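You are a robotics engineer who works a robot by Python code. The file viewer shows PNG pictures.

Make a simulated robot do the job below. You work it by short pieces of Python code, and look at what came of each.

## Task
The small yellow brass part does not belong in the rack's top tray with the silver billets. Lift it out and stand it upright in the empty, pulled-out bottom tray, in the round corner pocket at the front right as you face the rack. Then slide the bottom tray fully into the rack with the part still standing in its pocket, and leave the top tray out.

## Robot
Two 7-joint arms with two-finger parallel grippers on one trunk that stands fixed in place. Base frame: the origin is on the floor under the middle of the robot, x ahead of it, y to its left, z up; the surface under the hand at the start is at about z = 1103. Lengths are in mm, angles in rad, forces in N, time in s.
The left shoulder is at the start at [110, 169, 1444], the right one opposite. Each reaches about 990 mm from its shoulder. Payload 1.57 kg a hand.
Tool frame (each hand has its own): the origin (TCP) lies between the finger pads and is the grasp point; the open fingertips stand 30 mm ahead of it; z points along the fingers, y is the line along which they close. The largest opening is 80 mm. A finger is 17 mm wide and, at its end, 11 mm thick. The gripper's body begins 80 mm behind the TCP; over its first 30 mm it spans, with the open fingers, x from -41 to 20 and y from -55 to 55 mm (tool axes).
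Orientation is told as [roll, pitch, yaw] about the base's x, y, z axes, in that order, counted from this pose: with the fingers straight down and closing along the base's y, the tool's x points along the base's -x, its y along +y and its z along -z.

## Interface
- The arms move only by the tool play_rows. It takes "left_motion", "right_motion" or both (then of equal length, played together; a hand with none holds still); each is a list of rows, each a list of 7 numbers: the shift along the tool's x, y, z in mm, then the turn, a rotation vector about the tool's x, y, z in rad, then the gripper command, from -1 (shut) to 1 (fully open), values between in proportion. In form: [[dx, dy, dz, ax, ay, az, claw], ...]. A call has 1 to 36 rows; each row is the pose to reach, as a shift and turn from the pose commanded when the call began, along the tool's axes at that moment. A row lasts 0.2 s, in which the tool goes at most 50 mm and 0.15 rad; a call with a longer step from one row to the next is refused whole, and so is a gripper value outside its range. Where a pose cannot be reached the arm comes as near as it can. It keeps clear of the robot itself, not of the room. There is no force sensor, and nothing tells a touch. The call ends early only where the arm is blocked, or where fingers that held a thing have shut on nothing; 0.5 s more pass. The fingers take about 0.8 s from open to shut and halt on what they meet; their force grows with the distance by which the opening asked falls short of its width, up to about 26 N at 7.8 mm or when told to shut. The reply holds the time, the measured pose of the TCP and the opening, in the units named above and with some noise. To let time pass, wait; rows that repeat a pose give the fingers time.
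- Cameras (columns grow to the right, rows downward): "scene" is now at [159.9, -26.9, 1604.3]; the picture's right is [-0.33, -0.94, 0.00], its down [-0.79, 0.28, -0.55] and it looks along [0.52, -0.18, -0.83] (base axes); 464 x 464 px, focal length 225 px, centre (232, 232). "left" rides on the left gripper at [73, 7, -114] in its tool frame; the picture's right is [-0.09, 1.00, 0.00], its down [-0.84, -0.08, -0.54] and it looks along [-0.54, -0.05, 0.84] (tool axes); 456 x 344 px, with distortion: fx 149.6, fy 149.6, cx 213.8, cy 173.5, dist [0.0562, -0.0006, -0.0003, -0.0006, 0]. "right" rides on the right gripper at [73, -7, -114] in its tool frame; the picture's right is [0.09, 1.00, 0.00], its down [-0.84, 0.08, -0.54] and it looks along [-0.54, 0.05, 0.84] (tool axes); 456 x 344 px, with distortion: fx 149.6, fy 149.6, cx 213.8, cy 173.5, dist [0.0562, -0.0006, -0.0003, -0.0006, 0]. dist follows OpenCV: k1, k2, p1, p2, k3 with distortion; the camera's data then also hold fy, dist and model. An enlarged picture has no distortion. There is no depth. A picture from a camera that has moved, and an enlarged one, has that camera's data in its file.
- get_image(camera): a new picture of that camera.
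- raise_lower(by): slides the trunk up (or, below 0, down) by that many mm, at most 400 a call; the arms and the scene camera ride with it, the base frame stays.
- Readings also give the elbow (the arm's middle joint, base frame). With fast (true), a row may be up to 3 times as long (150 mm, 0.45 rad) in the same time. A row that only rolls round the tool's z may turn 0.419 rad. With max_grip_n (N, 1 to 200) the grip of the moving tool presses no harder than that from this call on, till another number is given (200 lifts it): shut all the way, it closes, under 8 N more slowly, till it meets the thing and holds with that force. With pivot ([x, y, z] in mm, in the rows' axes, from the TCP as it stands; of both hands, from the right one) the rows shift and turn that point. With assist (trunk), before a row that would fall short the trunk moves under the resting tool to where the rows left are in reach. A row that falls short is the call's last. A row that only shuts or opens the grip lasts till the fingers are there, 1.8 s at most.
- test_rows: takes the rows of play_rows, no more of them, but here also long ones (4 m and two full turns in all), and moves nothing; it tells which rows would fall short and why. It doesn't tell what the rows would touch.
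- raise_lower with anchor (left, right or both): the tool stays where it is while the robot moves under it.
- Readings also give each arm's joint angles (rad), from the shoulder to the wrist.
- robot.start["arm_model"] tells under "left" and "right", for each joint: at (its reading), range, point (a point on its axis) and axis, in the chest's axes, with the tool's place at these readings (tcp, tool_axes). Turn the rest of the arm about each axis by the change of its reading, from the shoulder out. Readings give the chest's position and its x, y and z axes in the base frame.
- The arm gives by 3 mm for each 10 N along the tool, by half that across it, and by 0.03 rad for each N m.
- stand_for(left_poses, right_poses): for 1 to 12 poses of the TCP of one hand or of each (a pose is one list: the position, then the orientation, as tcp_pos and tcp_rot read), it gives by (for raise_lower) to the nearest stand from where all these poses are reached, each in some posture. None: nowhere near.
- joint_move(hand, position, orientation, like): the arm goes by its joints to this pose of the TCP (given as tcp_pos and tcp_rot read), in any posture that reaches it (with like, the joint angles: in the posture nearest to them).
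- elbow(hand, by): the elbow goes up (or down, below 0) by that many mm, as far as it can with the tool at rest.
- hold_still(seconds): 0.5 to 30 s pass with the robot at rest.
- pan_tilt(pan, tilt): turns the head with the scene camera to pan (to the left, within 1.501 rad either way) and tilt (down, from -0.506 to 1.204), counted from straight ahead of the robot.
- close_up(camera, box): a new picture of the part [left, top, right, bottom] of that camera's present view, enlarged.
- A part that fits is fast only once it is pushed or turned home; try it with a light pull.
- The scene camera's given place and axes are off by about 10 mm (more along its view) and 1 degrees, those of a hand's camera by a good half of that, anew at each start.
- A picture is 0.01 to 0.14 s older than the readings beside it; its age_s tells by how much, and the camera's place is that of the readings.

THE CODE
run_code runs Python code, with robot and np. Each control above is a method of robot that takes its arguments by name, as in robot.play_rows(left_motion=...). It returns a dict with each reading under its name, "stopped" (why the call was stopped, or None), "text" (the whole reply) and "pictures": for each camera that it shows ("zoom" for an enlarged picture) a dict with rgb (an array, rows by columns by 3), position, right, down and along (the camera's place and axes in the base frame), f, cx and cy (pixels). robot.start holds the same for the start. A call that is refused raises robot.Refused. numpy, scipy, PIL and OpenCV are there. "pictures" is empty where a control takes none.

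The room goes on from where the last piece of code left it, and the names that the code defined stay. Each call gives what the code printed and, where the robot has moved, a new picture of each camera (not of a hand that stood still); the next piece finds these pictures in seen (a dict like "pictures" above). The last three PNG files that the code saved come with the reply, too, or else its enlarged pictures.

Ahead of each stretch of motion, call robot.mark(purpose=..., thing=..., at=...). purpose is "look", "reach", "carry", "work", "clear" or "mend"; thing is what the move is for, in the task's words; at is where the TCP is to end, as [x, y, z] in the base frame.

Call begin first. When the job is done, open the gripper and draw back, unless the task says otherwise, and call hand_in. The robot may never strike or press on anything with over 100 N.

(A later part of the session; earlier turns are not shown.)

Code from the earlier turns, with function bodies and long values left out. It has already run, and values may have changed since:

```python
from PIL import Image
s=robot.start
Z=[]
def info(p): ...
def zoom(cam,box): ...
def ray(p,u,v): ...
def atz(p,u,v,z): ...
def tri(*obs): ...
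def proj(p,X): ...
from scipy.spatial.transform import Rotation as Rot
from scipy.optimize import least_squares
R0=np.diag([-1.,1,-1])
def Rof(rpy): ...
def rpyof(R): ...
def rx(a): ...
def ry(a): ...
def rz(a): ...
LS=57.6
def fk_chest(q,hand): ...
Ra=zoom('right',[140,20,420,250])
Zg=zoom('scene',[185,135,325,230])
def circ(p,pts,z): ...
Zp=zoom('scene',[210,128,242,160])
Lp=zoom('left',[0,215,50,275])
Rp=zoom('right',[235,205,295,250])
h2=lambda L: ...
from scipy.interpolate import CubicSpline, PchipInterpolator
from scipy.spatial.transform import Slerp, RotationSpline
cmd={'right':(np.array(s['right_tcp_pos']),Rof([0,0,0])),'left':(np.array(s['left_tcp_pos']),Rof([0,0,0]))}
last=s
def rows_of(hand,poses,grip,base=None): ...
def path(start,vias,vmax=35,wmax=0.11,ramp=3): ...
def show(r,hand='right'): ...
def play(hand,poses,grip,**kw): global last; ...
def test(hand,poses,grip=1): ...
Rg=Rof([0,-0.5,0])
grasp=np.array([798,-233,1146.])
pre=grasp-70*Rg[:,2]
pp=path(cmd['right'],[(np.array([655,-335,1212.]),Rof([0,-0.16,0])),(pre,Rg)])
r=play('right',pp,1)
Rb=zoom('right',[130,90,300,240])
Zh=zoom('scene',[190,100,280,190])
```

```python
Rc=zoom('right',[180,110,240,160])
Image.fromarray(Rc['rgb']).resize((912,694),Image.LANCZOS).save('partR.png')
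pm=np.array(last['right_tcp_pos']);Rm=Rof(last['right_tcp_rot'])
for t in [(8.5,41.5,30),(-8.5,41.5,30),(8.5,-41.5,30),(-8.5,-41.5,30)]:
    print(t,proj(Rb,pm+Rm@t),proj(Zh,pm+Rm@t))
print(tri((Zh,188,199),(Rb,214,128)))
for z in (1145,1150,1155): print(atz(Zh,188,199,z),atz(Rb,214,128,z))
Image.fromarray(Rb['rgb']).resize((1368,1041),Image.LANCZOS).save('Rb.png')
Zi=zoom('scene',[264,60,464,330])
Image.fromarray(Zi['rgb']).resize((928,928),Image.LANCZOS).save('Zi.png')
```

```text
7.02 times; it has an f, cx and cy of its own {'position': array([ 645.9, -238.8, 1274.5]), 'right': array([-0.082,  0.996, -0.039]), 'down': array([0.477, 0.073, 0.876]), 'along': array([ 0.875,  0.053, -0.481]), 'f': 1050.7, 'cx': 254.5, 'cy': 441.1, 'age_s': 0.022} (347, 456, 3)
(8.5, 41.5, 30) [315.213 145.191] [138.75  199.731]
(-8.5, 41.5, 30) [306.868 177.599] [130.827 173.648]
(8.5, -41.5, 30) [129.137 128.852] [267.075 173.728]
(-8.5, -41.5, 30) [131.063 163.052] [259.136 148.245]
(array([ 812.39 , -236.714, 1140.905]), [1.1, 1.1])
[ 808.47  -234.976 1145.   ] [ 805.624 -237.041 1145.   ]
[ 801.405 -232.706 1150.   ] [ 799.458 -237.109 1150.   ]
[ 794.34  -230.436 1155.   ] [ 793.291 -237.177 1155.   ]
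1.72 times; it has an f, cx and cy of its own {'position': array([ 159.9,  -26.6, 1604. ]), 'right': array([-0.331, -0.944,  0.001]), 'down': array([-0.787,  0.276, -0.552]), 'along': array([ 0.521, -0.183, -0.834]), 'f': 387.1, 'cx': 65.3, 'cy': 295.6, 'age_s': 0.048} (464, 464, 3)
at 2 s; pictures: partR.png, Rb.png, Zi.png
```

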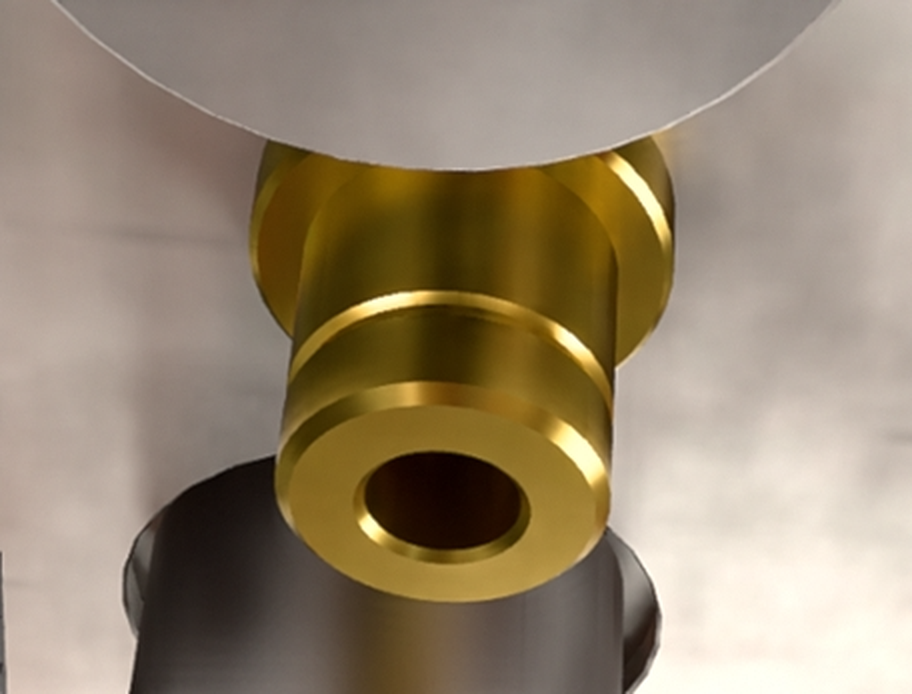

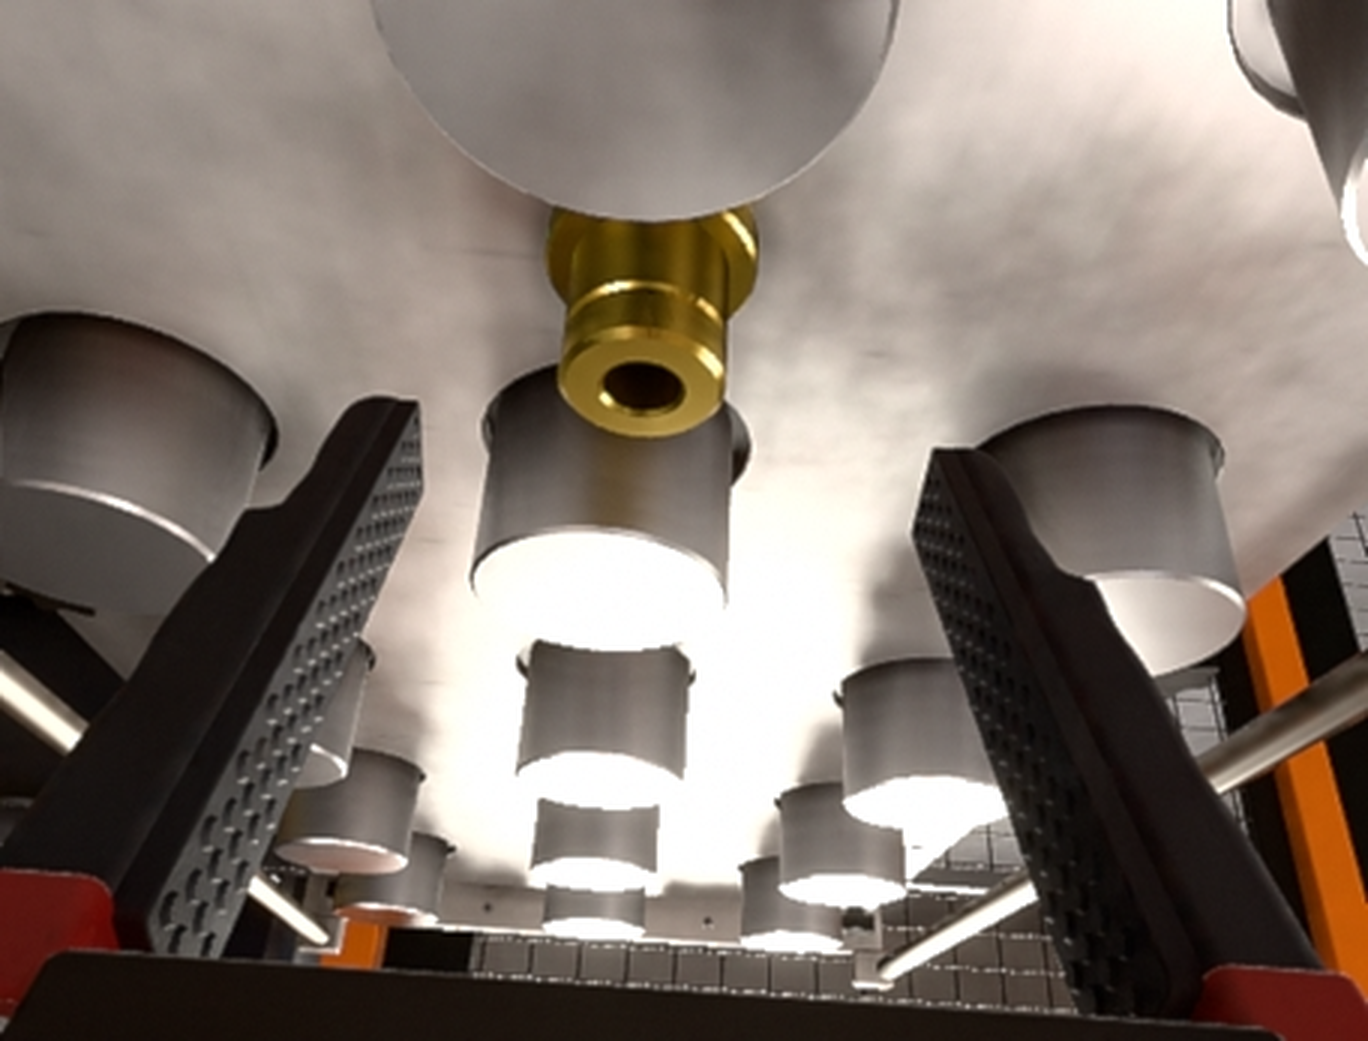

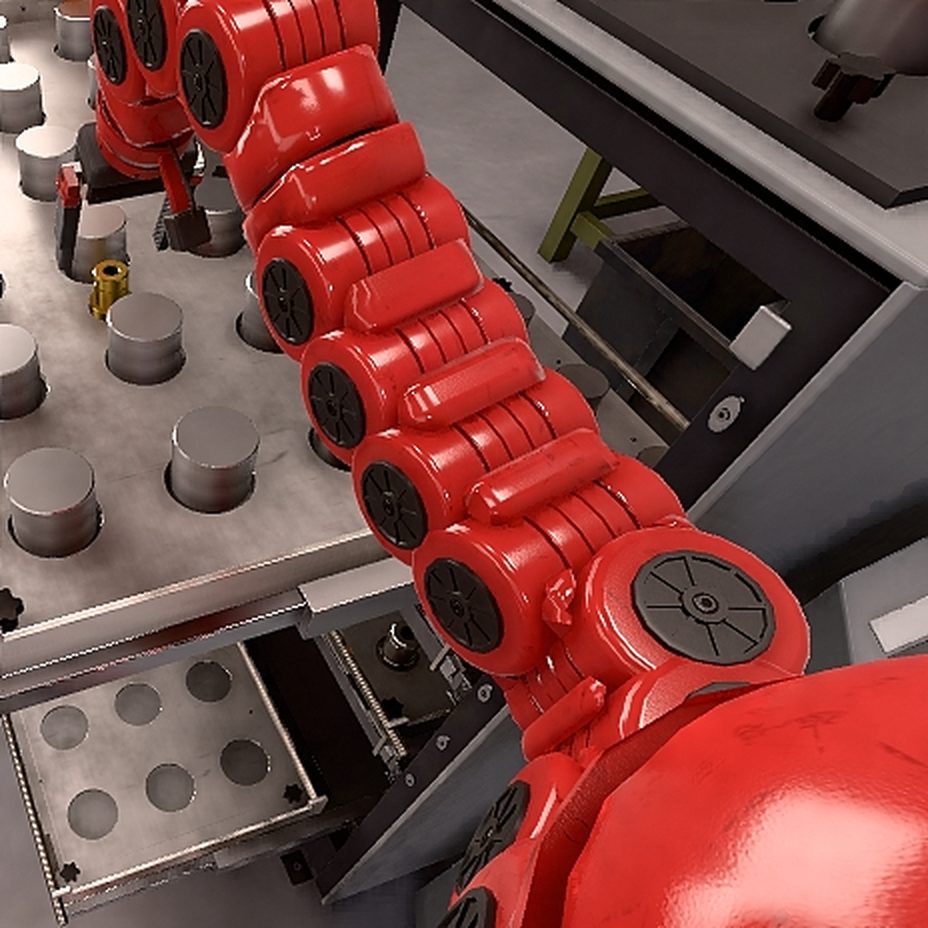

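```python
preR=seen['right'];pre_read=last
grasp=np.array([799.5,-237.5,1144.])
robot.mark(purpose='reach',thing='small yellow brass part',at=grasp.tolist())
r=play('right',path(cmd['right'],[(grasp,Rg)],vmax=20,ramp=2),1)
grasp_read=r
Rd=zoom('right',[150,90,280,200])
Zj=zoom('scene',[200,110,270,180])
Image.fromarray(Rd['rgb']).resize((912,694),Image.LANCZOS).save('a.png')
Image.fromarray(Zj['rgb']).resize((928,928),Image.LANCZOS).save('b.png')
```

```text
t 4.8 stopped None 
 pos [797.4, -236.5, 1145.0] rot [0.003, -0.499, -0.002] w 80.1 
 q [0.82, 0.557, -0.466, 0.077, 0.019, -0.48, 0.134] elbow [480.3, -264.2, 1332.2] chest [4.9, 1.2, 1358.5] cmd [ 799.5 -237.5 1144. ]
3.20 times; it has an f, cx and cy of its own {'position': array([ 680. , -244.1, 1210.3]), 'right': array([-0.081,  0.996, -0.041]), 'down': array([0.475, 0.074, 0.877]), 'along': array([ 0.876,  0.051, -0.479]), 'f': 478.2, 'cx': 224.0, 'cy': 262.3, 'age_s': 0.051} (347, 456, 3)
6.63 times; it has an f, cx and cy of its own {'position': array([ 160.1,  -26.4, 1604. ]), 'right': array([-0.331, -0.944,  0.001]), 'down': array([-0.787,  0.276, -0.552]), 'along': array([ 0.52 , -0.183, -0.834]), 'f': 1493.3, 'cx': 212.1, 'cy': 808.7, 'age_s': 0.043} (464, 464, 3)
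at 5 s; pictures: scene, right, a.png, b.png
```

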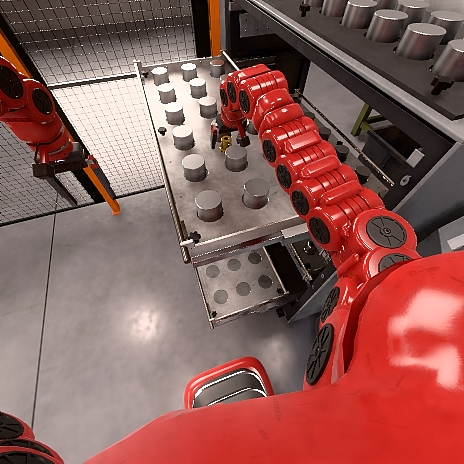

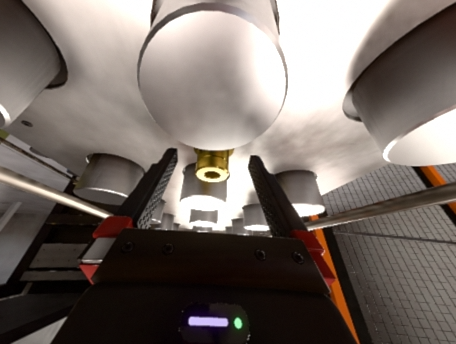

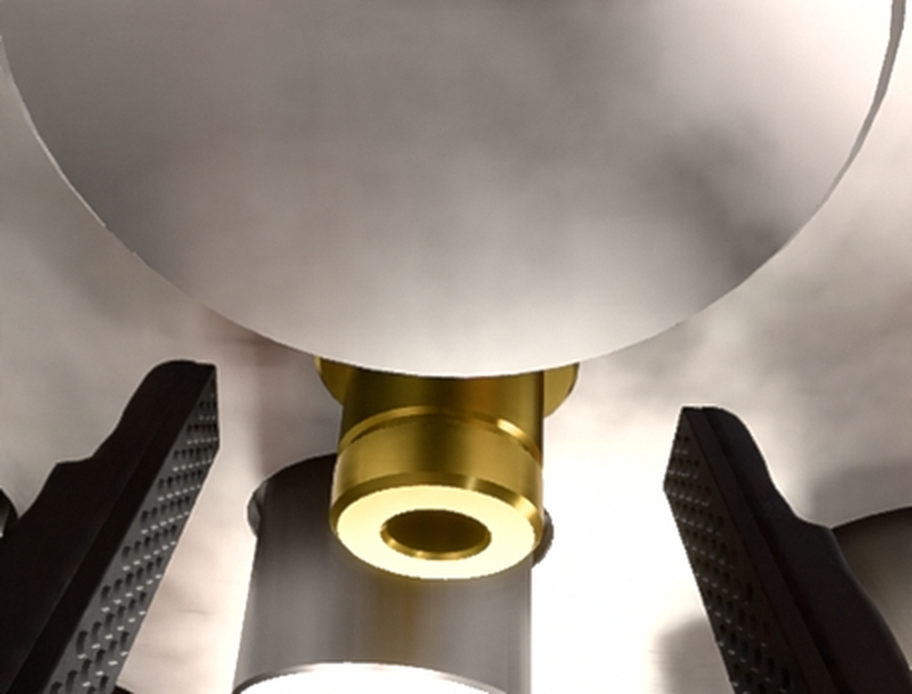

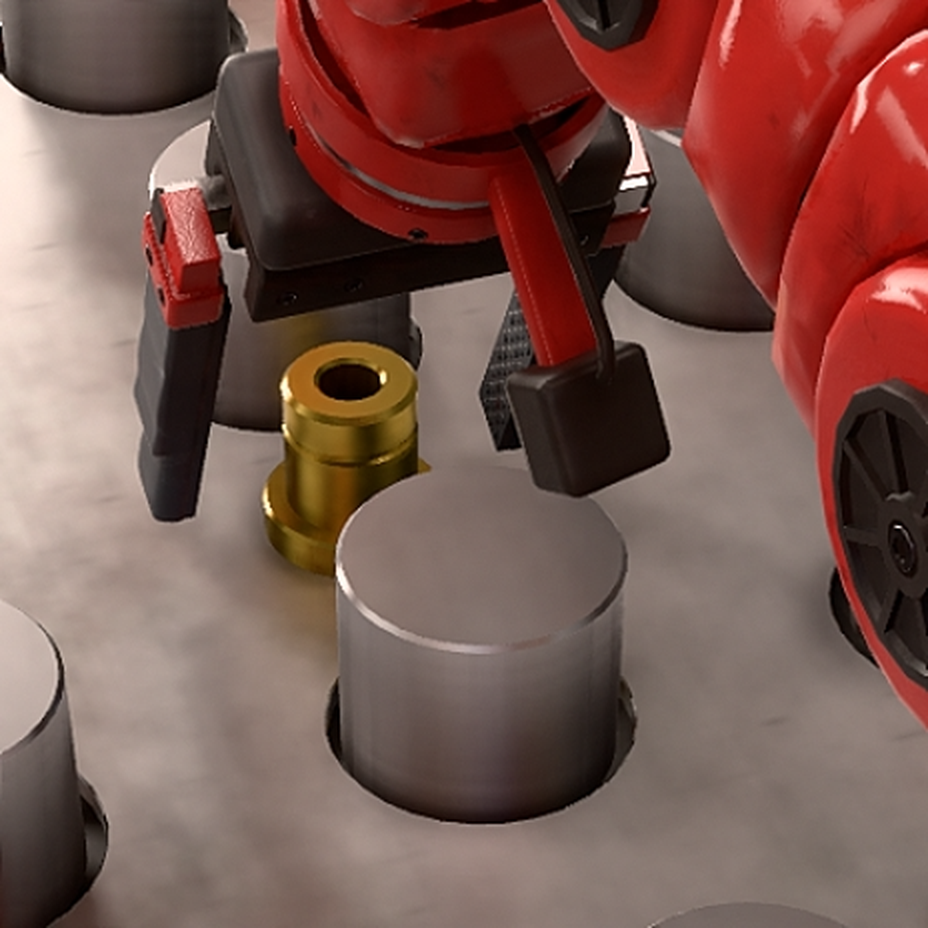

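```python
graspR=seen['right']
print(tri((Rc,221.5,253.5),(Rd,218,267)))
for z in (1142,1146,1150,1154):
    print(z,circ(Rc,h2([(292,495),(594,515),(440,404),(445,602),(340,430),(550,445),(340,572),(560,572)]),z),circ(Rd,h2([(337,527),(535,541),(437,486),(435,579),(370,495),(505,502),(365,564),(505,569)]),z))
pm=np.array(last['right_tcp_pos']);Rm=Rof(last['right_tcp_rot'])
for t in [(7,40,30),(-7,40,30),(7,-40,30),(-7,-40,30),(0,0,0)]:
    print(t,2*proj(Rd,pm+Rm@t),2*proj(Zj,pm+Rm@t))
```

```text
(array([ 817.064, -237.413, 1137.139]), [0.6, 0.6])
1142 (array([ 811.469, -236.957]), np.float64(30.15459626252138), np.float64(0.5128290237754953)) (array([ 809.126, -238.396]), np.float64(30.318967925726703), np.float64(0.3000329366339489))
1146 (array([ 806.471, -237.013]), np.float64(29.24426882821528), np.float64(0.49734739284927976)) (array([ 801.564, -238.73 ]), np.float64(28.543332908074408), np.float64(0.28246146158878105))
1150 (array([ 801.473, -237.068]), np.float64(28.333941393859604), np.float64(0.48186576194976105)) (array([ 794.001, -239.064]), np.float64(26.76769789047371), np.float64(0.26488998651761797))
1154 (array([ 796.474, -237.124]), np.float64(27.423613959576766), np.float64(0.46638413101109144)) (array([ 786.439, -239.398]), np.float64(24.992062872898334), np.float64(0.24731851143203976))
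(7, 40, 30) [697.653 403.811] [216.822 517.395]
(-7, 40, 30) [678.816 477.   ] [201.48 467.02]
(7, -40, 30) [209.285 362.439] [506.35  455.227]
(-7, -40, 30) [212.834 439.392] [490.996 405.861]
(0, 0, 0) [453.567 518.189] [371.773 402.973]
at 5 s; pictures: none, as the robot has not moved
```

```python
grasp=np.array([802.,-238.5,1144.])
robot.mark(purpose='reach',thing='small yellow brass part',at=grasp.tolist())
r=play('right',[(grasp,Rg),(grasp,Rg)],[0.5,-1])
closed_read=r
Re=zoom('right',[150,90,280,200])
Zk=zoom('scene',[200,110,270,180])
Image.fromarray(Re['rgb']).resize((912,694),Image.LANCZOS).save('a.png')
Image.fromarray(Zk['rgb']).resize((928,928),Image.LANCZOS).save('b.png')
```

```text
t 5.9 stopped None 
 pos [801.2, -238.2, 1144.2] rot [0.002, -0.499, 0.0] w 33.8 
 q [0.803, 0.56, -0.456, 0.073, 0.026, -0.476, 0.129] elbow [486.1, -261.3, 1337.9] chest [4.7, 1.2, 1358.6] cmd [ 802.  -238.5 1144. ]
3.20 times; it has an f, cx and cy of its own {'position': array([ 683.1, -244.2, 1209.9]), 'right': array([-0.08 ,  0.996, -0.043]), 'down': array([0.474, 0.076, 0.877]), 'along': array([ 0.877,  0.05 , -0.478]), 'f': 478.2, 'cx': 224.0, 'cy': 262.3, 'age_s': 0.049} (347, 456, 3)
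6.63 times; it has an f, cx and cy of its own {'position': array([ 159.9,  -26.4, 1604. ]), 'right': array([-0.331, -0.944,  0.001]), 'down': array([-0.787,  0.276, -0.552]), 'along': array([ 0.521, -0.183, -0.834]), 'f': 1493.3, 'cx': 212.1, 'cy': 808.7, 'age_s': 0.042} (464, 464, 3)
at 6 s; pictures: scene, right, a.png, b.png
```

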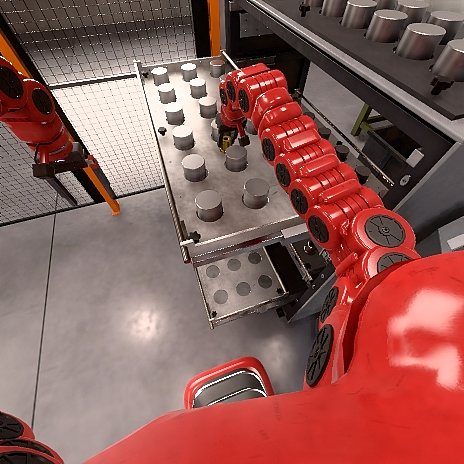

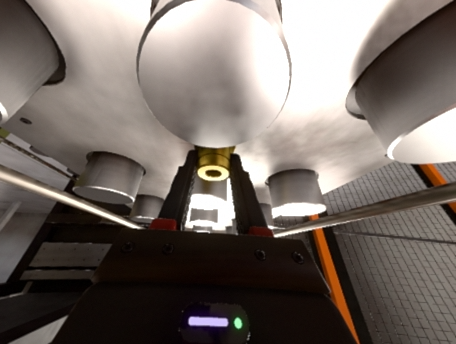

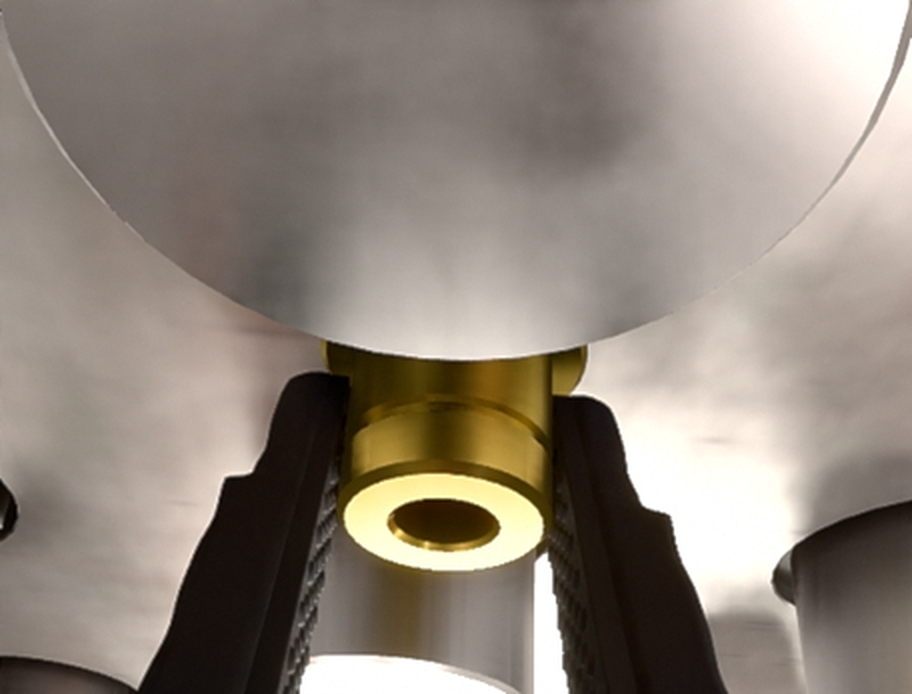

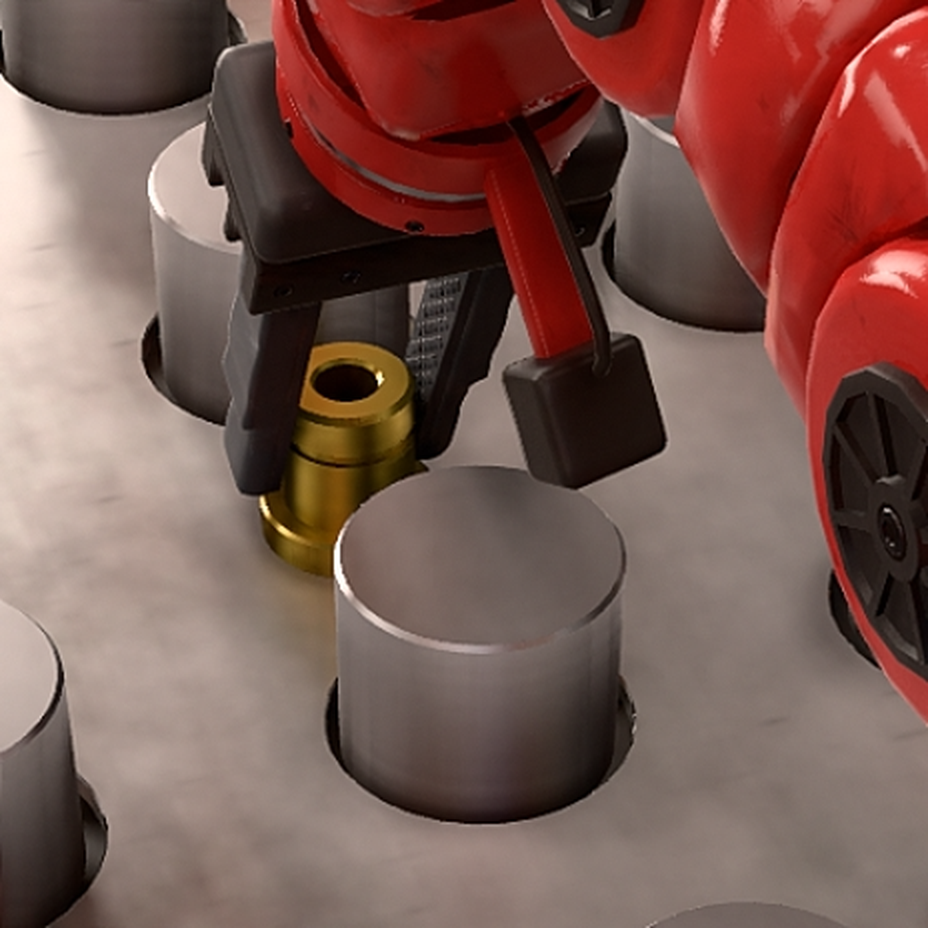

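```python
for z in (1103,1125,1140): print('handle end',atz(Z[0],130,428,z))
for z in (1030,1060): print('rail low edge',atz(Z[0],143,438,z),atz(Z[0],315,398,z))
for z in (1300,1350,1400): print('rack top corner',atz(Zi,460,143,z),atz(Zi,235,0,z))
for z in (0,150,250): print('post base',atz(Zi,162,451,z))
LO=np.array([a for a,b in s['arm_model']['right']['range']]);HI=np.array([b for a,b in s['arm_model']['right']['range']])
def fk(q,hand,cz=1358.6):
    P,R=fk_chest(q,hand);Rc_=ry(0.0032)
    return P@Rc_.T+np.array([7.5,0.3,cz-3.5]),Rc_@R
print(fk(last['right_joint angles'],'right')[0][-1],last['right_tcp_pos'],fk(last['left_joint angles'],'left')[0][-1],last['left_tcp_pos'])
print(fk(last['right_joint angles'],'right')[0])
print(fk(last['left_joint angles'],'left')[0])
def spheres(q,hand,cz=1358.6):
    P,R=fk(q,hand,cz);t=P[-1]
    S=np.vstack([P[1:15],t+R@[-10,0,-110],t+R@[80,-7,-125],t+R@[0,0,-45],t+R@[10,0,20]])
    rad=np.array([70]*10+[62]*3+[52,62,28,35,35.])
    return S,rad,t,R
def sdbox(S,lo,hi):
    d=np.maximum(np.array(lo)-S,S-np.array(hi))
    return np.linalg.norm(np.maximum(d,0),axis=1)+np.minimum(d.max(1),0)
TOP=([408,-480,1030],[1700,6,1160]);RACK=([380,-1200,0],[1700,-450,1500]);BOT=([400,-480,250],[1700,6,400])
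def clear(q,cz=1358.6,qL=None,hand='right'):
    S,rad,t,R=spheres(q,hand,cz)
    out={'top':sdbox(S,*TOP)-rad,'rack':sdbox(S,*RACK)-rad,'chest':(sdbox(S,[-150,-120,200],[165,120,cz+330])-rad)[4:]}
    if qL is not None:
        SL,rL,_,_=spheres(qL,'left' if hand=='right' else 'right',cz)
        out['other']=(np.linalg.norm(S[:,None]-SL[None],axis=2)-rad[:,None]-rL[None]).min(1)
    return out,S,rad,t,R
q0=np.array(last['right_joint angles']);qL0=np.array(last['left_joint angles'])
upt=Rg.T@np.array([0,0,1.])
def solve_clear(seed,qL):
    def f(q):
        c,S,rad,t,R=clear(q,qL=qL)
        col=sdbox(S,[408,-480,1030],[1700,6,3000])-rad
        res=[(q-q0)*np.array([1,3,2,4,1,3,1])*3,(R@upt-[0,0,1])*300,np.minimum(col-45,0)]+[np.minimum(v-35,0) for v in c.values()]
        return np.concatenate(res)
    return least_squares(f,np.clip(seed,LO+.021,HI-.021),bounds=(LO+.02,HI-.02),max_nfev=80)
rng=np.random.default_rng(0)
for qL in (qL0,None):
    sols=[solve_clear(q0+rng.normal(size=7)*[.9,.3,.3,.3,.7,.2,.5],qL) for i in range(10)]
    sols.sort(key=lambda a:a.cost)
    for a in sols[:5]:
        c,S,rad,t,R=clear(a.x,qL=qL0);print(round(a.cost),a.x,t,rpyof(R),{k:round(v.min()) for k,v in c.items()})
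```

```text
handle end [ 427.562   -4.717 1103.   ]
handle end [ 415.815   -5.691 1125.   ]
handle end [ 407.806   -6.355 1140.   ]
rail low edge [ 444.838  -15.487 1030.   ] [ 422.826 -278.232 1030.   ]
rail low edge [ 429.954  -16.083 1060.   ] [ 409.091 -265.103 1060.   ]
rack top corner [ 403.456 -646.154 1300.   ] [ 880.232 -622.586 1300.   ]
rack top corner [ 363.398 -544.254 1350.   ] [ 761.756 -524.562 1350.   ]
rack top corner [ 323.339 -442.354 1400.   ] [ 643.281 -426.538 1400.   ]
post base [ 345.282 -495.501    0.   ]
post base [ 327.946 -451.652  150.   ]
post base [ 316.388 -422.418  250.   ]
[ 801.059 -236.429 1146.384] [801.2, -238.2, 1144.2] [ 654.06   170.738 1185.81 ] [654.7, 168.6, 1185.7]
[[ 113.174 -168.4   1440.662]
 [ 113.174 -168.4   1356.062]
 [ 134.425 -190.412 1307.26 ]
 [ 170.435 -227.712 1282.165]
 [ 210.202 -268.905 1288.443]
 [ 264.155 -288.272 1294.079]
 [ 321.268 -281.855 1297.922]
 [ 377.91  -275.126 1305.931]
 [ 433.78  -268.12  1318.063]
 [ 488.581 -260.875 1334.253]
 [ 542.021 -253.429 1354.416]
 [ 592.584 -246.385 1373.493]
 [ 649.455 -240.222 1366.745]
 [ 697.112 -236.712 1334.585]
 [ 726.12  -236.633 1282.064]
 [ 801.059 -236.429 1146.384]]
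[[ 113.174  170.3   1440.662]
 [ 113.174  170.3   1356.062]
 [ 136.473  195.981 1310.069]
 [ 173.681  236.994 1294.217]
 [ 209.804  276.81  1314.896]
 [ 262.252  292.399 1332.893]
 [ 317.421  279.718 1343.539]
 [ 371.23   265.796 1358.657]
 [ 423.299  250.732 1378.143]
 [ 473.26   234.632 1401.857]
 [ 520.763  217.61  1429.633]
 [ 565.709  201.504 1455.914]
 [ 619.016  182.519 1445.16 ]
 [ 653.672  170.28  1400.809]
 [ 653.78   170.407 1340.809]
 [ 654.06   170.738 1185.81 ]]
4 [ 1.586  0.557 -0.192  0.07  -0.067 -0.486  0.21 ] [ 289.786 -872.72  1152.743] [-0.    -0.5   -1.414] {'top': 210, 'rack': 35, 'chest': 174, 'other': 199}
4 [ 1.628  0.54  -0.215  0.046 -0.062 -0.435  0.169] [ 292.154 -875.357 1101.803] [-0.    -0.5   -1.361] {'top': 204, 'rack': 35, 'chest': 173, 'other': 199}
7 [-0.136  0.405 -0.608  0.004 -0.314 -0.322 -0.042] [373.07  414.428 937.282] [ 0.    -0.5    1.403] {'top': 54, 'rack': 263, 'chest': 35, 'other': 35}
8 [ 1.845  0.604 -0.28   0.141  0.393 -0.622 -0.333] [ 309.377 -793.83  1277.453] [-0.   -0.5  -0.73] {'top': 268, 'rack': 35, 'chest': 172, 'other': 199}
9 [ 1.718  0.382 -0.28   0.23  -0.076 -0.547 -0.33 ] [ 308.616 -817.092 1049.275] [ 0.    -0.5   -0.948] {'top': 165, 'rack': 35, 'chest': 143, 'other': 199}
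4 [ 1.558  0.556 -0.172  0.071 -0.064 -0.485  0.194] [ 290.051 -874.283 1152.135] [-0.   -0.5  -1.41] {'top': 208, 'rack': 35, 'chest': 174, 'other': 199}
4 [ 1.556  0.562 -0.171  0.078 -0.062 -0.501  0.199] [ 289.783 -871.691 1168.317] [-0.    -0.5   -1.416] {'top': 211, 'rack': 35, 'chest': 174, 'other': 199}
5 [ 1.477  0.481 -0.132  0.11  -0.169 -0.469  0.269] [ 285.861 -872.796 1071.877] [-0.    -0.5   -1.506] {'top': 163, 'rack': 35, 'chest': 165, 'other': 199}
5 [ 1.325  0.562 -0.013  0.072 -0.057 -0.493  0.115] [ 289.524 -878.944 1165.325] [-0.    -0.5   -1.422] {'top': 194, 'rack': 35, 'chest': 169, 'other': 199}
6 [-0.258  0.54  -0.608  0.079 -0.008 -0.469  0.113] [ 345.762  447.496 1123.284] [ 0.    -0.5    1.372] {'top': 103, 'rack': 274, 'chest': 49, 'other': -112}
at 6 s; pictures: none, as the robot has not moved
```

```python
import time
from scipy.sparse import lil_matrix
def vr(a,ax):
    c,s_=np.cos(a),np.sin(a);M=np.zeros((len(a),3,3));i,j=[(1,2),(2,0),(0,1)][ax]
    M[:,ax,ax]=1;M[:,i,i]=c;M[:,j,j]=c;M[:,i,j]=-s_;M[:,j,i]=s_;return M
RAD=np.array([70]*10+[62]*3+[52,62,28,32,32.])
def vfk(Q,hand='right',cz=1358.6):
    Q=np.atleast_2d(Q);sg=1 if hand=='left' else -1
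    p=np.tile([113.2,169 if sg>0 else -169.7,cz-3.],(len(Q),1));pts=[p]
    R=vr(sg*Q[:,0],2)
    for M,n in ((vr(-Q[:,1],1),3),(vr(sg*Q[:,2],0),2),(vr(-Q[:,3],1),4)):
        for i in range(n): R=R@M;p=p-R[:,:,2]*LS;pts.append(p)
    R=R@vr(sg*Q[:,4],2);p=p-R[:,:,2]*54.5;pts.append(p);M=vr(-Q[:,5],1)
    for L in (LS,LS,60): R=R@M;p=p-R[:,:,2]*L;pts.append(p)
    R=R@vr(sg*Q[:,6],2);t=p-R[:,:,2]*155;R=R@R0
    for o in ([-10,0,-110],[80,-7,-125],[0,0,-45],[10,0,20]): pts.append(t+R@np.array(o,float))
    return np.stack(pts,1),t,R
def vsd(S,lo,hi):
    d=np.maximum(np.array(lo)-S,S-np.array(hi))
    return np.linalg.norm(np.maximum(d,0),axis=-1)+np.minimum(d.max(-1),0)
def vclear(Q,QL,cz=1358.6):
    S,t,R=vfk(Q,'right',cz);SL,_,_=vfk(QL,'left',cz)
    return {'top':vsd(S,*TOP)-RAD,'rack':vsd(S,*RACK)-RAD,'chest':(vsd(S,[-150,-120,200],[165,120,cz+330])-RAD)[:,4:],
      'left':(np.linalg.norm(S[:,:,None]-SL[:,None],axis=3)-RAD[:,None]-RAD[None]).min(2)},S,t,R
WJ=np.array([1,3,2,4,1,3,1.])
def ik(p,R,qs,hand='right',cz=1358.6,w=WJ):
    def f(q):
        S,t,Rq=vfk(q,hand,cz)
        return np.r_[t[0]-p,300*Rot.from_matrix(Rq[0]@R.T).as_rotvec(),(q-qs)*w*2]
    a=least_squares(f,np.clip(qs,LO+1e-4,HI-1e-4),bounds=(LO,HI));return a.x,np.linalg.norm(a.fun[:6])
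lift=grasp+[-8,0,85];ql,e=ik(lift,Rg,q0);print(ql,e)
def traj(qend,N=14,wup=300,QL=qL0,mg=45):
    def f(x):
        Q=x.reshape(N,7);c,S,t,R=vclear(Q,QL)
        dq=np.diff(np.vstack([ql,Q]),axis=0)*WJ*20;dt=np.diff(np.vstack([lift,t]),axis=0)*0.1
        col=np.minimum(vsd(S,[408,-480,1030],[1700,6,3000])-RAD-mg,0);col[:-1]=0
        return np.hstack([dq,dt,(R@upt-[0,0,1])*wup,col]+[np.minimum(v-(mg if k!='chest' else 15),0) for k,v in c.items()]).ravel()
    x0=np.linspace(ql,qend,N+1)[1:].clip(LO+.021,HI-.021).ravel();m=len(f(x0))//N
    sp=lil_matrix((m*N,7*N),dtype=int)
    for k in range(N): sp[k*m:(k+1)*m,max(0,k-1)*7:(k+1)*7]=1
    a=least_squares(f,x0,bounds=(np.tile(LO+.02,N),np.tile(HI-.02,N)),jac_sparsity=sp,max_nfev=250,x_scale=np.tile(1/WJ,N))
    return a.x.reshape(N,7),a.cost
def report(Q,QL=qL0,cz=1358.6):
    c,S,t,R=vclear(Q,QL,cz);col=vsd(S,[408,-480,-1000],[1700,6,3000])-RAD
    for k in range(len(t)): print(np.atleast_2d(Q)[k].round(2),t[k].round(),rpyof(R[k]).round(2),{a:round(v[k].min()) for a,v in c.items()},'col',round(col[k].min()))
for qe in ([-0.3,0.2,-0.4,0.45,0,-0.6,0],[0.3,0.2,-0.6,0.4,-0.6,-0.5,0],[-0.9,0.2,0,0.45,0,-0.6,0]):
    t0=time.time();Q,c=traj(np.array(qe));print('cost',c,time.time()-t0);report(Q)
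```

```text
[ 0.744  0.62  -0.398  0.08   0.165 -0.53   0.129] 0.01098834178216827
cost 1099.1445322527777 1.0727272033691406
[ 0.61  0.63 -0.34  0.09  0.18 -0.56  0.09] [ 796. -200. 1259.] [-0.   -0.5   0.08] {'top': 44, 'rack': 123, 'chest': 118, 'left': 199} col -283
[ 0.5   0.62 -0.3   0.09  0.18 -0.56  0.04] [ 801. -161. 1259.] [ 0.   -0.5   0.16] {'top': 45, 'rack': 141, 'chest': 111, 'left': 199} col -254
[ 0.38  0.62 -0.26  0.09  0.18 -0.56 -0.01] [ 805. -122. 1259.] [ 0.   -0.5   0.24] {'top': 45, 'rack': 161, 'chest': 104, 'left': 199} col -238
[ 0.26  0.62 -0.22  0.08  0.18 -0.56 -0.06] [ 806.  -83. 1259.] [ 0.   -0.5   0.31] {'top': 45, 'rack': 182, 'chest': 97, 'left': 166} col -222
[ 0.15  0.62 -0.18  0.08  0.18 -0.55 -0.1 ] [ 804.  -45. 1259.] [ 0.   -0.5   0.38] {'top': 45, 'rack': 201, 'chest': 90, 'left': 134} col -203
[ 0.03  0.62 -0.13  0.07  0.18 -0.55 -0.14] [ 800.   -7. 1259.] [-0.   -0.5   0.45] {'top': 45, 'rack': 221, 'chest': 84, 'left': 102} col -178
[-0.09  0.63 -0.09  0.06  0.17 -0.54 -0.19] [ 795.   31. 1255.] [-0.   -0.5   0.52] {'top': 45, 'rack': 241, 'chest': 77, 'left': 71} col -163
[-0.19  0.63 -0.05  0.04  0.16 -0.52 -0.24] [ 794.   59. 1236.] [ 0.   -0.5   0.57] {'top': 44, 'rack': 259, 'chest': 72, 'left': 44} col -143
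[-0.28  0.59 -0.    0.02  0.15 -0.46 -0.29] [ 805.   78. 1162.] [ 0.01 -0.51  0.58] {'top': 40, 'rack': 274, 'chest': 69, 'left': 36} col -127
[-0.74  0.47 -0.03  0.02 -0.13 -0.33  0.24] [639. 328. 965.] [-0.   -0.5   0.61] {'top': 41, 'rack': 317, 'chest': 14, 'left': 40} col 17
[-0.72  0.47 -0.07  0.01 -0.17 -0.32  0.3 ] [617. 343. 949.] [-0.   -0.5   0.62] {'top': 44, 'rack': 317, 'chest': 15, 'left': 45} col 23
[-0.7   0.46 -0.11  0.01 -0.21 -0.31  0.35] [597. 356. 938.] [ 0.   -0.5   0.64] {'top': 47, 'rack': 316, 'chest': 15, 'left': 45} col 28
[-0.68  0.46 -0.15  0.01 -0.25 -0.31  0.4 ] [575. 368. 928.] [ 0.   -0.5   0.67] {'top': 51, 'rack': 316, 'chest': 15, 'left': 45} col 34
[-0.68  0.45 -0.18  0.   -0.29 -0.31  0.45] [551. 382. 921.] [-0.   -0.5   0.68] {'top': 58, 'rack': 316, 'chest': 13, 'left': 45} col 43
cost 3260.7791294319113 0.8167550563812256
[ 0.71  0.62 -0.39  0.11  0.19 -0.57  0.1 ] [ 784. -206. 1259.] [-0.   -0.5   0.08] {'top': 44, 'rack': 113, 'chest': 123, 'left': 199} col -285
[ 0.68  0.6  -0.4   0.14  0.19 -0.59  0.06] [ 777. -172. 1259.] [ 0.   -0.5   0.18] {'top': 45, 'rack': 119, 'chest': 121, 'left': 199} col -269
[ 0.65  0.59 -0.42  0.16  0.18 -0.61  0.03] [ 769. -139. 1259.] [ 0.   -0.5   0.26] {'top': 45, 'rack': 127, 'chest': 119, 'left': 199} col -248
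[ 0.63  0.58 -0.43  0.17  0.17 -0.62  0.02] [ 759. -107. 1259.] [-0.   -0.5   0.34] {'top': 45, 'rack': 134, 'chest': 116, 'left': 176} col -227
[ 0.61  0.57 -0.45  0.18  0.17 -0.63  0.  ] [ 748.  -75. 1260.] [-0.   -0.5   0.41] {'top': 45, 'rack': 142, 'chest': 114, 'left': 146} col -208
[ 0.59  0.57 -0.48  0.2   0.16 -0.64 -0.  ] [ 735.  -45. 1260.] [-0.   -0.5   0.47] {'top': 46, 'rack': 147, 'chest': 111, 'left': 117} col -200
[ 0.59  0.56 -0.51  0.21  0.13 -0.65  0.  ] [ 721.  -17. 1258.] [-0.   -0.5   0.52] {'top': 44, 'rack': 149, 'chest': 109, 'left': 90} col -191
[ 0.58  0.54 -0.55  0.22  0.08 -0.66  0.01] [ 703.    9. 1257.] [-0.   -0.51  0.56] {'top': 43, 'rack': 153, 'chest': 106, 'left': 65} col -174
[ 0.58  0.53 -0.59  0.23  0.   -0.66  0.03] [ 690.   33. 1250.] [-0.   -0.51  0.58] {'top': 41, 'rack': 156, 'chest': 103, 'left': 44} col -154
[ 0.55  0.51 -0.6   0.24 -0.12 -0.66  0.08] [ 695.   35. 1247.] [-0.   -0.53  0.49] {'top': 39, 'rack': 162, 'chest': 99, 'left': 41} col -143
[-0.17  0.3  -0.61  0.43 -1.26 -0.66 -0.17] [ 615.   73. 1149.] [ 0.01 -0.54  0.17] {'top': 36, 'rack': 273, 'chest': 2, 'left': 26} col -20
[-0.17  0.3  -0.61  0.44 -1.27 -0.66 -0.17] [ 613.   73. 1146.] [ 0.01 -0.53  0.17] {'top': 36, 'rack': 274, 'chest': 1, 'left': 28} col -20
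[-0.17  0.3  -0.61  0.43 -1.29 -0.66 -0.08] [ 611.   73. 1142.] [ 0.03 -0.52  0.09] {'top': 35, 'rack': 274, 'chest': 1, 'left': 28} col -13
[-0.17  0.28 -0.54  0.24 -1.25 -0.66  1.31] [567. 107. 995.] [-0.01 -0.5  -0.77] {'top': 44, 'rack': 275, 'chest': -1, 'left': 38} col 42
cost 1416.187028991061 1.0294549465179443
[ 0.54  0.63 -0.32  0.09  0.21 -0.56  0.02] [ 798. -165. 1259.] [-0.   -0.5   0.18] {'top': 44, 'rack': 135, 'chest': 114, 'left': 199} col -261
[ 0.35  0.63 -0.25  0.08  0.23 -0.56 -0.1 ] [ 801.  -91. 1260.] [ 0.   -0.5   0.36] {'top': 45, 'rack': 168, 'chest': 102, 'left': 174} col -226
[ 0.15  0.63 -0.19  0.07  0.25 -0.55 -0.21] [ 794.  -18. 1259.] [-0.   -0.5   0.53] {'top': 45, 'rack': 201, 'chest': 90, 'left': 113} col -198
[-0.05  0.63 -0.12  0.05  0.26 -0.53 -0.33] [ 784.   54. 1241.] [-0.  -0.5  0.7] {'top': 44, 'rack': 234, 'chest': 79, 'left': 50} col -165
[-0.17  0.6  -0.05  0.02  0.27 -0.47 -0.49] [ 794.   75. 1174.] [ 0.   -0.51  0.78] {'top': 38, 'rack': 255, 'chest': 74, 'left': 37} col -149
[-0.23  0.6  -0.01  0.01  0.26 -0.47 -0.51] [ 795.   77. 1171.] [ 0.   -0.51  0.78] {'top': 39, 'rack': 264, 'chest': 71, 'left': 37} col -144
[-0.25  0.61  0.    0.    0.25 -0.46 -0.51] [ 796.   77. 1170.] [ 0.   -0.51  0.76] {'top': 40, 'rack': 268, 'chest': 70, 'left': 37} col -141
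[-0.28  0.61  0.01  0.    0.23 -0.46 -0.46] [ 799.   77. 1168.] [ 0.   -0.51  0.72] {'top': 40, 'rack': 272, 'chest': 69, 'left': 37} col -137
[-0.31  0.6   0.02  0.    0.17 -0.45 -0.35] [ 804.   79. 1161.] [ 0.01 -0.51  0.62] {'top': 40, 'rack': 279, 'chest': 67, 'left': 36} col -127
[-0.75  0.48 -0.03  0.01 -0.09 -0.33  0.16] [635. 333. 963.] [-0.   -0.5   0.67] {'top': 42, 'rack': 317, 'chest': 15, 'left': 41} col 16
[-0.73  0.47 -0.07  0.01 -0.13 -0.31  0.22] [612. 349. 948.] [-0.   -0.5   0.69] {'top': 45, 'rack': 317, 'chest': 15, 'left': 45} col 23
[-0.7   0.46 -0.11  0.   -0.17 -0.31  0.27] [592. 362. 937.] [ 0.   -0.5   0.71] {'top': 47, 'rack': 316, 'chest': 15, 'left': 45} col 28
[-0.69  0.46 -0.15  0.   -0.21 -0.3   0.32] [569. 375. 927.] [ 0.   -0.5   0.73] {'top': 52, 'rack': 316, 'chest': 15, 'left': 45} col 34
[-0.69  0.45 -0.18  0.   -0.25 -0.3   0.37] [545. 389. 919.] [-0.   -0.5   0.75] {'top': 59, 'rack': 316, 'chest': 13, 'left': 45} col 43
at 6 s; pictures: none, as the robot has not moved
```

```python
N=14
for sw in (0.5,0.8):
  QL=np.tile(qL0,(N,1));QL[:,0]+=sw*np.minimum(1,np.arange(1,N+1)/(N*0.8))
  for qe in ([-0.3,0.2,-0.4,0.45,0,-0.6,0],[0.6,0.0,-0.6,0.5,-0.6,-0.5,0]):
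    Q,c=traj(np.array(qe),QL=QL);print('sw',sw,'cost',c);report(Q,QL)
for qe in ([0.0,-0.3,0,0.62,0,0.2,0],[0.6,-0.1,-0.3,0.62,0,0.2,0]):
    Q,c=traj(np.array(qe),wup=1);print('tuck cost',c);report(Q)
```

```text
'top': 45, 'rack': 118, 'chest': 122, 'left': 199} col -274
[ 0.64  0.61 -0.42  0.13  0.11 -0.59  0.24] [ 779. -156. 1259.] [-0.   -0.5   0.04] {'top': 45, 'rack': 130, 'chest': 118, 'left': 199} col -237
[ 0.59  0.6  -0.44  0.14  0.06 -0.6   0.29] [ 771. -115. 1260.] [-0.   -0.5   0.06] {'top': 45, 'rack': 143, 'chest': 114, 'left': 199} col -218
[ 0.54  0.59 -0.46  0.16  0.01 -0.62  0.33] [ 760.  -74. 1260.] [-0.   -0.5   0.08] {'top': 45, 'rack': 152, 'chest': 109, 'left': 199} col -187
[ 0.48  0.58 -0.47  0.17 -0.05 -0.64  0.37] [ 746.  -34. 1260.] [-0.   -0.5   0.09] {'top': 45, 'rack': 161, 'chest': 104, 'left': 199} col -174
[ 0.42  0.57 -0.49  0.19 -0.11 -0.65  0.41] [ 730.    5. 1259.] [-0.   -0.5   0.11] {'top': 45, 'rack': 172, 'chest': 98, 'left': 199} col -154
[ 0.35  0.55 -0.51  0.2  -0.19 -0.66  0.44] [ 714.   44. 1249.] [-0.   -0.5   0.13] {'top': 45, 'rack': 184, 'chest': 92, 'left': 199} col -124
[ 0.29  0.53 -0.54  0.21 -0.29 -0.66  0.46] [ 698.   78. 1233.] [-0.   -0.5   0.14] {'top': 56, 'rack': 196, 'chest': 85, 'left': 199} col -113
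[ 0.23  0.51 -0.56  0.21 -0.39 -0.66  0.49] [ 681.  110. 1218.] [-0.   -0.5   0.15] {'top': 56, 'rack': 210, 'chest': 78, 'left': 199} col -95
[ 0.17  0.49 -0.58  0.22 -0.5  -0.66  0.51] [ 661.  141. 1203.] [-0.   -0.5   0.16] {'top': 48, 'rack': 222, 'chest': 69, 'left': 199} col -69
[ 0.1   0.46 -0.59  0.23 -0.6  -0.66  0.53] [ 638.  170. 1188.] [-0.   -0.5   0.17] {'top': 45, 'rack': 232, 'chest': 61, 'left': 182} col -44
[ 0.01  0.44 -0.6   0.24 -0.73 -0.66  0.53] [ 615.  194. 1173.] [-0.   -0.5   0.16] {'top': 45, 'rack': 243, 'chest': 50, 'left': 155} col -14
[-0.08  0.41 -0.61  0.25 -0.85 -0.66  0.54] [ 591.  214. 1158.] [ 0.   -0.5   0.16] {'top': 51, 'rack': 255, 'chest': 39, 'left': 129} col 13
[-0.18  0.38 -0.61  0.27 -0.96 -0.66  0.54] [ 565.  231. 1145.] [-0.   -0.5   0.14] {'top': 65, 'rack': 268, 'chest': 27, 'left': 102} col 44
sw 0.8 cost 3560.070473160985
[ 0.67  0.62 -0.41  0.12  0.14 -0.58  0.22] [ 782. -176. 1259.] [-0.   -0.5   0.03] {'top': 45, 'rack': 123, 'chest': 120, 'left': 199} col -255
[ 0.6   0.6  -0.44  0.15  0.06 -0.61  0.29] [ 770. -114. 1259.] [-0.   -0.5   0.06] {'top': 45, 'rack': 142, 'chest': 114, 'left': 199} col -217
[ 0.52  0.58 -0.47  0.17 -0.03 -0.63  0.35] [ 751.  -53. 1259.] [-0.   -0.5   0.09] {'top': 45, 'rack': 156, 'chest': 107, 'left': 199} col -177
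[ 0.42  0.56 -0.5   0.2  -0.13 -0.66  0.4 ] [ 726.    6. 1259.] [-0.   -0.5   0.12] {'top': 45, 'rack': 172, 'chest': 98, 'left': 199} col -153
[ 0.33  0.53 -0.54  0.21 -0.29 -0.66  0.42] [ 703.   65. 1232.] [-0.   -0.5   0.16] {'top': 45, 'rack': 192, 'chest': 86, 'left': 183} col -115
[ 0.22  0.49 -0.58  0.22 -0.47 -0.66  0.45] [ 672.  120. 1206.] [-0.   -0.5   0.18] {'top': 47, 'rack': 215, 'chest': 73, 'left': 163} col -86
[ 0.1   0.45 -0.61  0.24 -0.66 -0.66  0.46] [ 634.  169. 1185.] [-0.  -0.5  0.2] {'top': 42, 'rack': 233, 'chest': 57, 'left': 144} col -40
[-0.07  0.37 -0.61  0.29 -0.97 -0.66  0.36] [ 609.  176. 1152.] [-0.   -0.5   0.16] {'top': 43, 'rack': 258, 'chest': 29, 'left': 134} col 12
[-0.11  0.33 -0.61  0.34 -1.13 -0.66  0.21] [ 614.  131. 1140.] [ 0.  -0.5  0.1] {'top': 45, 'rack': 265, 'chest': 16, 'left': 133} col 9
[-0.15  0.31 -0.61  0.39 -1.29 -0.66  0.08] [ 616.   80. 1143.] [-0.   -0.52  0.02] {'top': 42, 'rack': 270, 'chest': 6, 'left': 130} col 1
[ 0.04  0.41 -0.61  0.57 -2.35 -0.66 -0.32] [ 449. -303. 1247.] [ 0.01 -0.54 -1.07] {'top': 33, 'rack': 114, 'chest': 46, 'left': 174} col -80
[ 0.99  0.11 -0.34  0.63 -1.14 -0.66 -0.19] [ 242. -578.  996.] [-0.   -0.5  -1.66] {'top': 34, 'rack': 58, 'chest': 14, 'left': 199} col 34
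[ 1.05  0.1  -0.33  0.62 -1.08 -0.66 -0.2 ] [ 230. -585.  990.] [ 0.   -0.5  -1.66] {'top': 45, 'rack': 68, 'chest': 15, 'left': 199} col 45
[ 1.05  0.1  -0.33  0.62 -1.08 -0.66 -0.2 ] [ 229. -586.  989.] [ 0.   -0.5  -1.66] {'top': 45, 'rack': 69, 'chest': 15, 'left': 199} col 45
tuck cost 1281.4736587514149
[ 0.74  0.63 -0.36  0.09  0.39 -0.56  0.14] [ 781. -209. 1259.] [ 0.22 -0.48 -0.05] {'top': 45, 'rack': 95, 'chest': 127, 'left': 199} col -298
[ 0.73  0.62 -0.32  0.09  0.6  -0.58  0.16] [ 759. -178. 1258.] [ 0.42 -0.38 -0.08] {'top': 45, 'rack': 85, 'chest': 127, 'left': 199} col -294
[ 0.71  0.6  -0.29  0.09  0.8  -0.6   0.17] [ 735. -149. 1255.] [ 0.63 -0.26 -0.07] {'top': 45, 'rack': 67, 'chest': 127, 'left': 199} col -295
[ 0.69  0.58 -0.26  0.08  0.99 -0.62  0.18] [ 709. -119. 1252.] [ 0.83 -0.14 -0.04] {'top': 45, 'rack': 53, 'chest': 126, 'left': 188} col -291
[ 0.66  0.55 -0.23  0.07  1.17 -0.64  0.2 ] [ 682.  -91. 1247.] [ 1.05 -0.01  0.03] {'top': 45, 'rack': 45, 'chest': 123, 'left': 156} col -283
[ 0.62  0.51 -0.21  0.05  1.34 -0.66  0.21] [ 654.  -66. 1239.] [1.3  0.12 0.13] {'top': 42, 'rack': 44, 'chest': 118, 'left': 133} col -272
[ 0.65  0.18 -0.06  0.08  1.67 -0.61  0.16] [574. -98. 942.] [ 2.06  0.75 -0.09] {'top': 43, 'rack': 64, 'chest': 33, 'left': 199} col -191
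[ 0.48  0.15  0.04  0.13  1.79 -0.61  0.16] [ 552. -104.  919.] [ 1.9   0.69 -0.21] {'top': 62, 'rack': 55, 'chest': 17, 'left': 199} col -169
[ 0.32  0.11  0.15  0.18  1.91 -0.6   0.15] [ 527. -111.  901.] [ 1.72  0.61 -0.3 ] {'top': 71, 'rack': 44, 'chest': 6, 'left': 199} col -148
[-0.11  0.    0.4   0.26  2.25 -0.51  0.15] [ 464. -102.  870.] [ 1.35  0.48 -0.37] {'top': 45, 'rack': 44, 'chest': 2, 'left': 199} col -98
[-0.26 -0.05  0.48  0.27  2.42 -0.47  0.14] [ 437. -105.  854.] [ 1.25  0.5  -0.39] {'top': 45, 'rack': 45, 'chest': 12, 'left': 199} col -75
[-0.29 -0.06  0.5   0.27  2.45 -0.46  0.14] [ 432. -106.  851.] [ 1.23  0.5  -0.39] {'top': 45, 'rack': 45, 'chest': 14, 'left': 199} col -71
[-0.29 -0.06  0.5   0.27  2.45 -0.46  0.14] [ 431. -106.  850.] [ 1.22  0.5  -0.39] {'top': 45, 'rack': 45, 'chest': 15, 'left': 199} col -70
[-0.29 -0.06  0.5   0.27  2.45 -0.46  0.14] [ 431. -106.  849.] [ 1.22  0.5  -0.39] {'top': 45, 'rack': 45, 'chest': 15, 'left': 199} col -70
tuck cost 670.2658361750923
[ 0.81  0.6  -0.39  0.14  0.38 -0.58  0.13] [ 772. -208. 1273.] [ 0.23 -0.53 -0.02] {'top': 59, 'rack': 85, 'chest': 131, 'left': 199} col -301
[ 0.86  0.57 -0.39  0.21  0.59 -0.62  0.14] [ 741. -179. 1319.] [ 0.42 -0.61  0.03] {'top': 96, 'rack': 68, 'chest': 133, 'left': 199} col -293
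[ 0.88  0.54 -0.38  0.27  0.78 -0.65  0.14] [ 702. -151. 1366.] [ 0.55 -0.73  0.11] {'top': 79, 'rack': 53, 'chest': 133, 'left': 199} col -282
[ 0.87  0.51 -0.37  0.33  0.96 -0.66  0.14] [ 654. -125. 1412.] [ 0.62 -0.91  0.22] {'top': 63, 'rack': 45, 'chest': 130, 'left': 187} col -258
[ 0.85  0.48 -0.35  0.4   1.11 -0.66  0.15] [ 599. -101. 1454.] [ 0.58 -1.12  0.38] {'top': 49, 'rack': 45, 'chest': 125, 'left': 169} col -203
[ 0.83  0.47 -0.33  0.46  1.25 -0.66  0.15] [ 535.  -85. 1486.] [ 0.1  -1.3   0.93] {'top': 45, 'rack': 45, 'chest': 122, 'left': 171} col -136
[ 0.83  0.46 -0.31  0.54  1.37 -0.66  0.16] [ 466.  -76. 1496.] [-0.93 -1.26  1.96] {'top': 43, 'rack': 43, 'chest': 121, 'left': 185} col -101
[ 1.1   0.2  -0.27  0.63  1.7  -0.59  0.16] [ 410. -200. 1411.] [ 2.86 -1.32 -1.93] {'top': 43, 'rack': 42, 'chest': 61, 'left': 199} col -46
[ 1.12  0.19 -0.28  0.63  1.75 -0.58  0.17] [ 395. -197. 1412.] [ 2.9  -1.3  -1.93] {'top': 45, 'rack': 45, 'chest': 58, 'left': 199} col -31
[ 1.13  0.19 -0.29  0.63  1.79 -0.58  0.17] [ 381. -193. 1415.] [ 2.98 -1.29 -1.97] {'top': 46, 'rack': 45, 'chest': 58, 'left': 199} col -17
[ 1.14  0.19 -0.3   0.63  1.83 -0.58  0.18] [ 367. -189. 1417.] [ 3.06 -1.28 -2.01] {'top': 47, 'rack': 46, 'chest': 58, 'left': 199} col -2
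[ 1.15  0.19 -0.31  0.63  1.86 -0.58  0.18] [ 352. -186. 1420.] [ 3.13 -1.27 -2.05] {'top': 47, 'rack': 46, 'chest': 58, 'left': 199} col 13
[ 1.16  0.19 -0.32  0.63  1.9  -0.58  0.18] [ 337. -182. 1422.] [-3.08 -1.25 -2.07] {'top': 47, 'rack': 47, 'chest': 57, 'left': 199} col 29
[ 1.17  0.19 -0.33  0.63  1.94 -0.58  0.19] [ 322. -180. 1424.] [-3.02 -1.23 -2.09] {'top': 47, 'rack': 48, 'chest': 57, 'left': 199} col 45
at 6 s; pictures: none, as the robot has not moved
```

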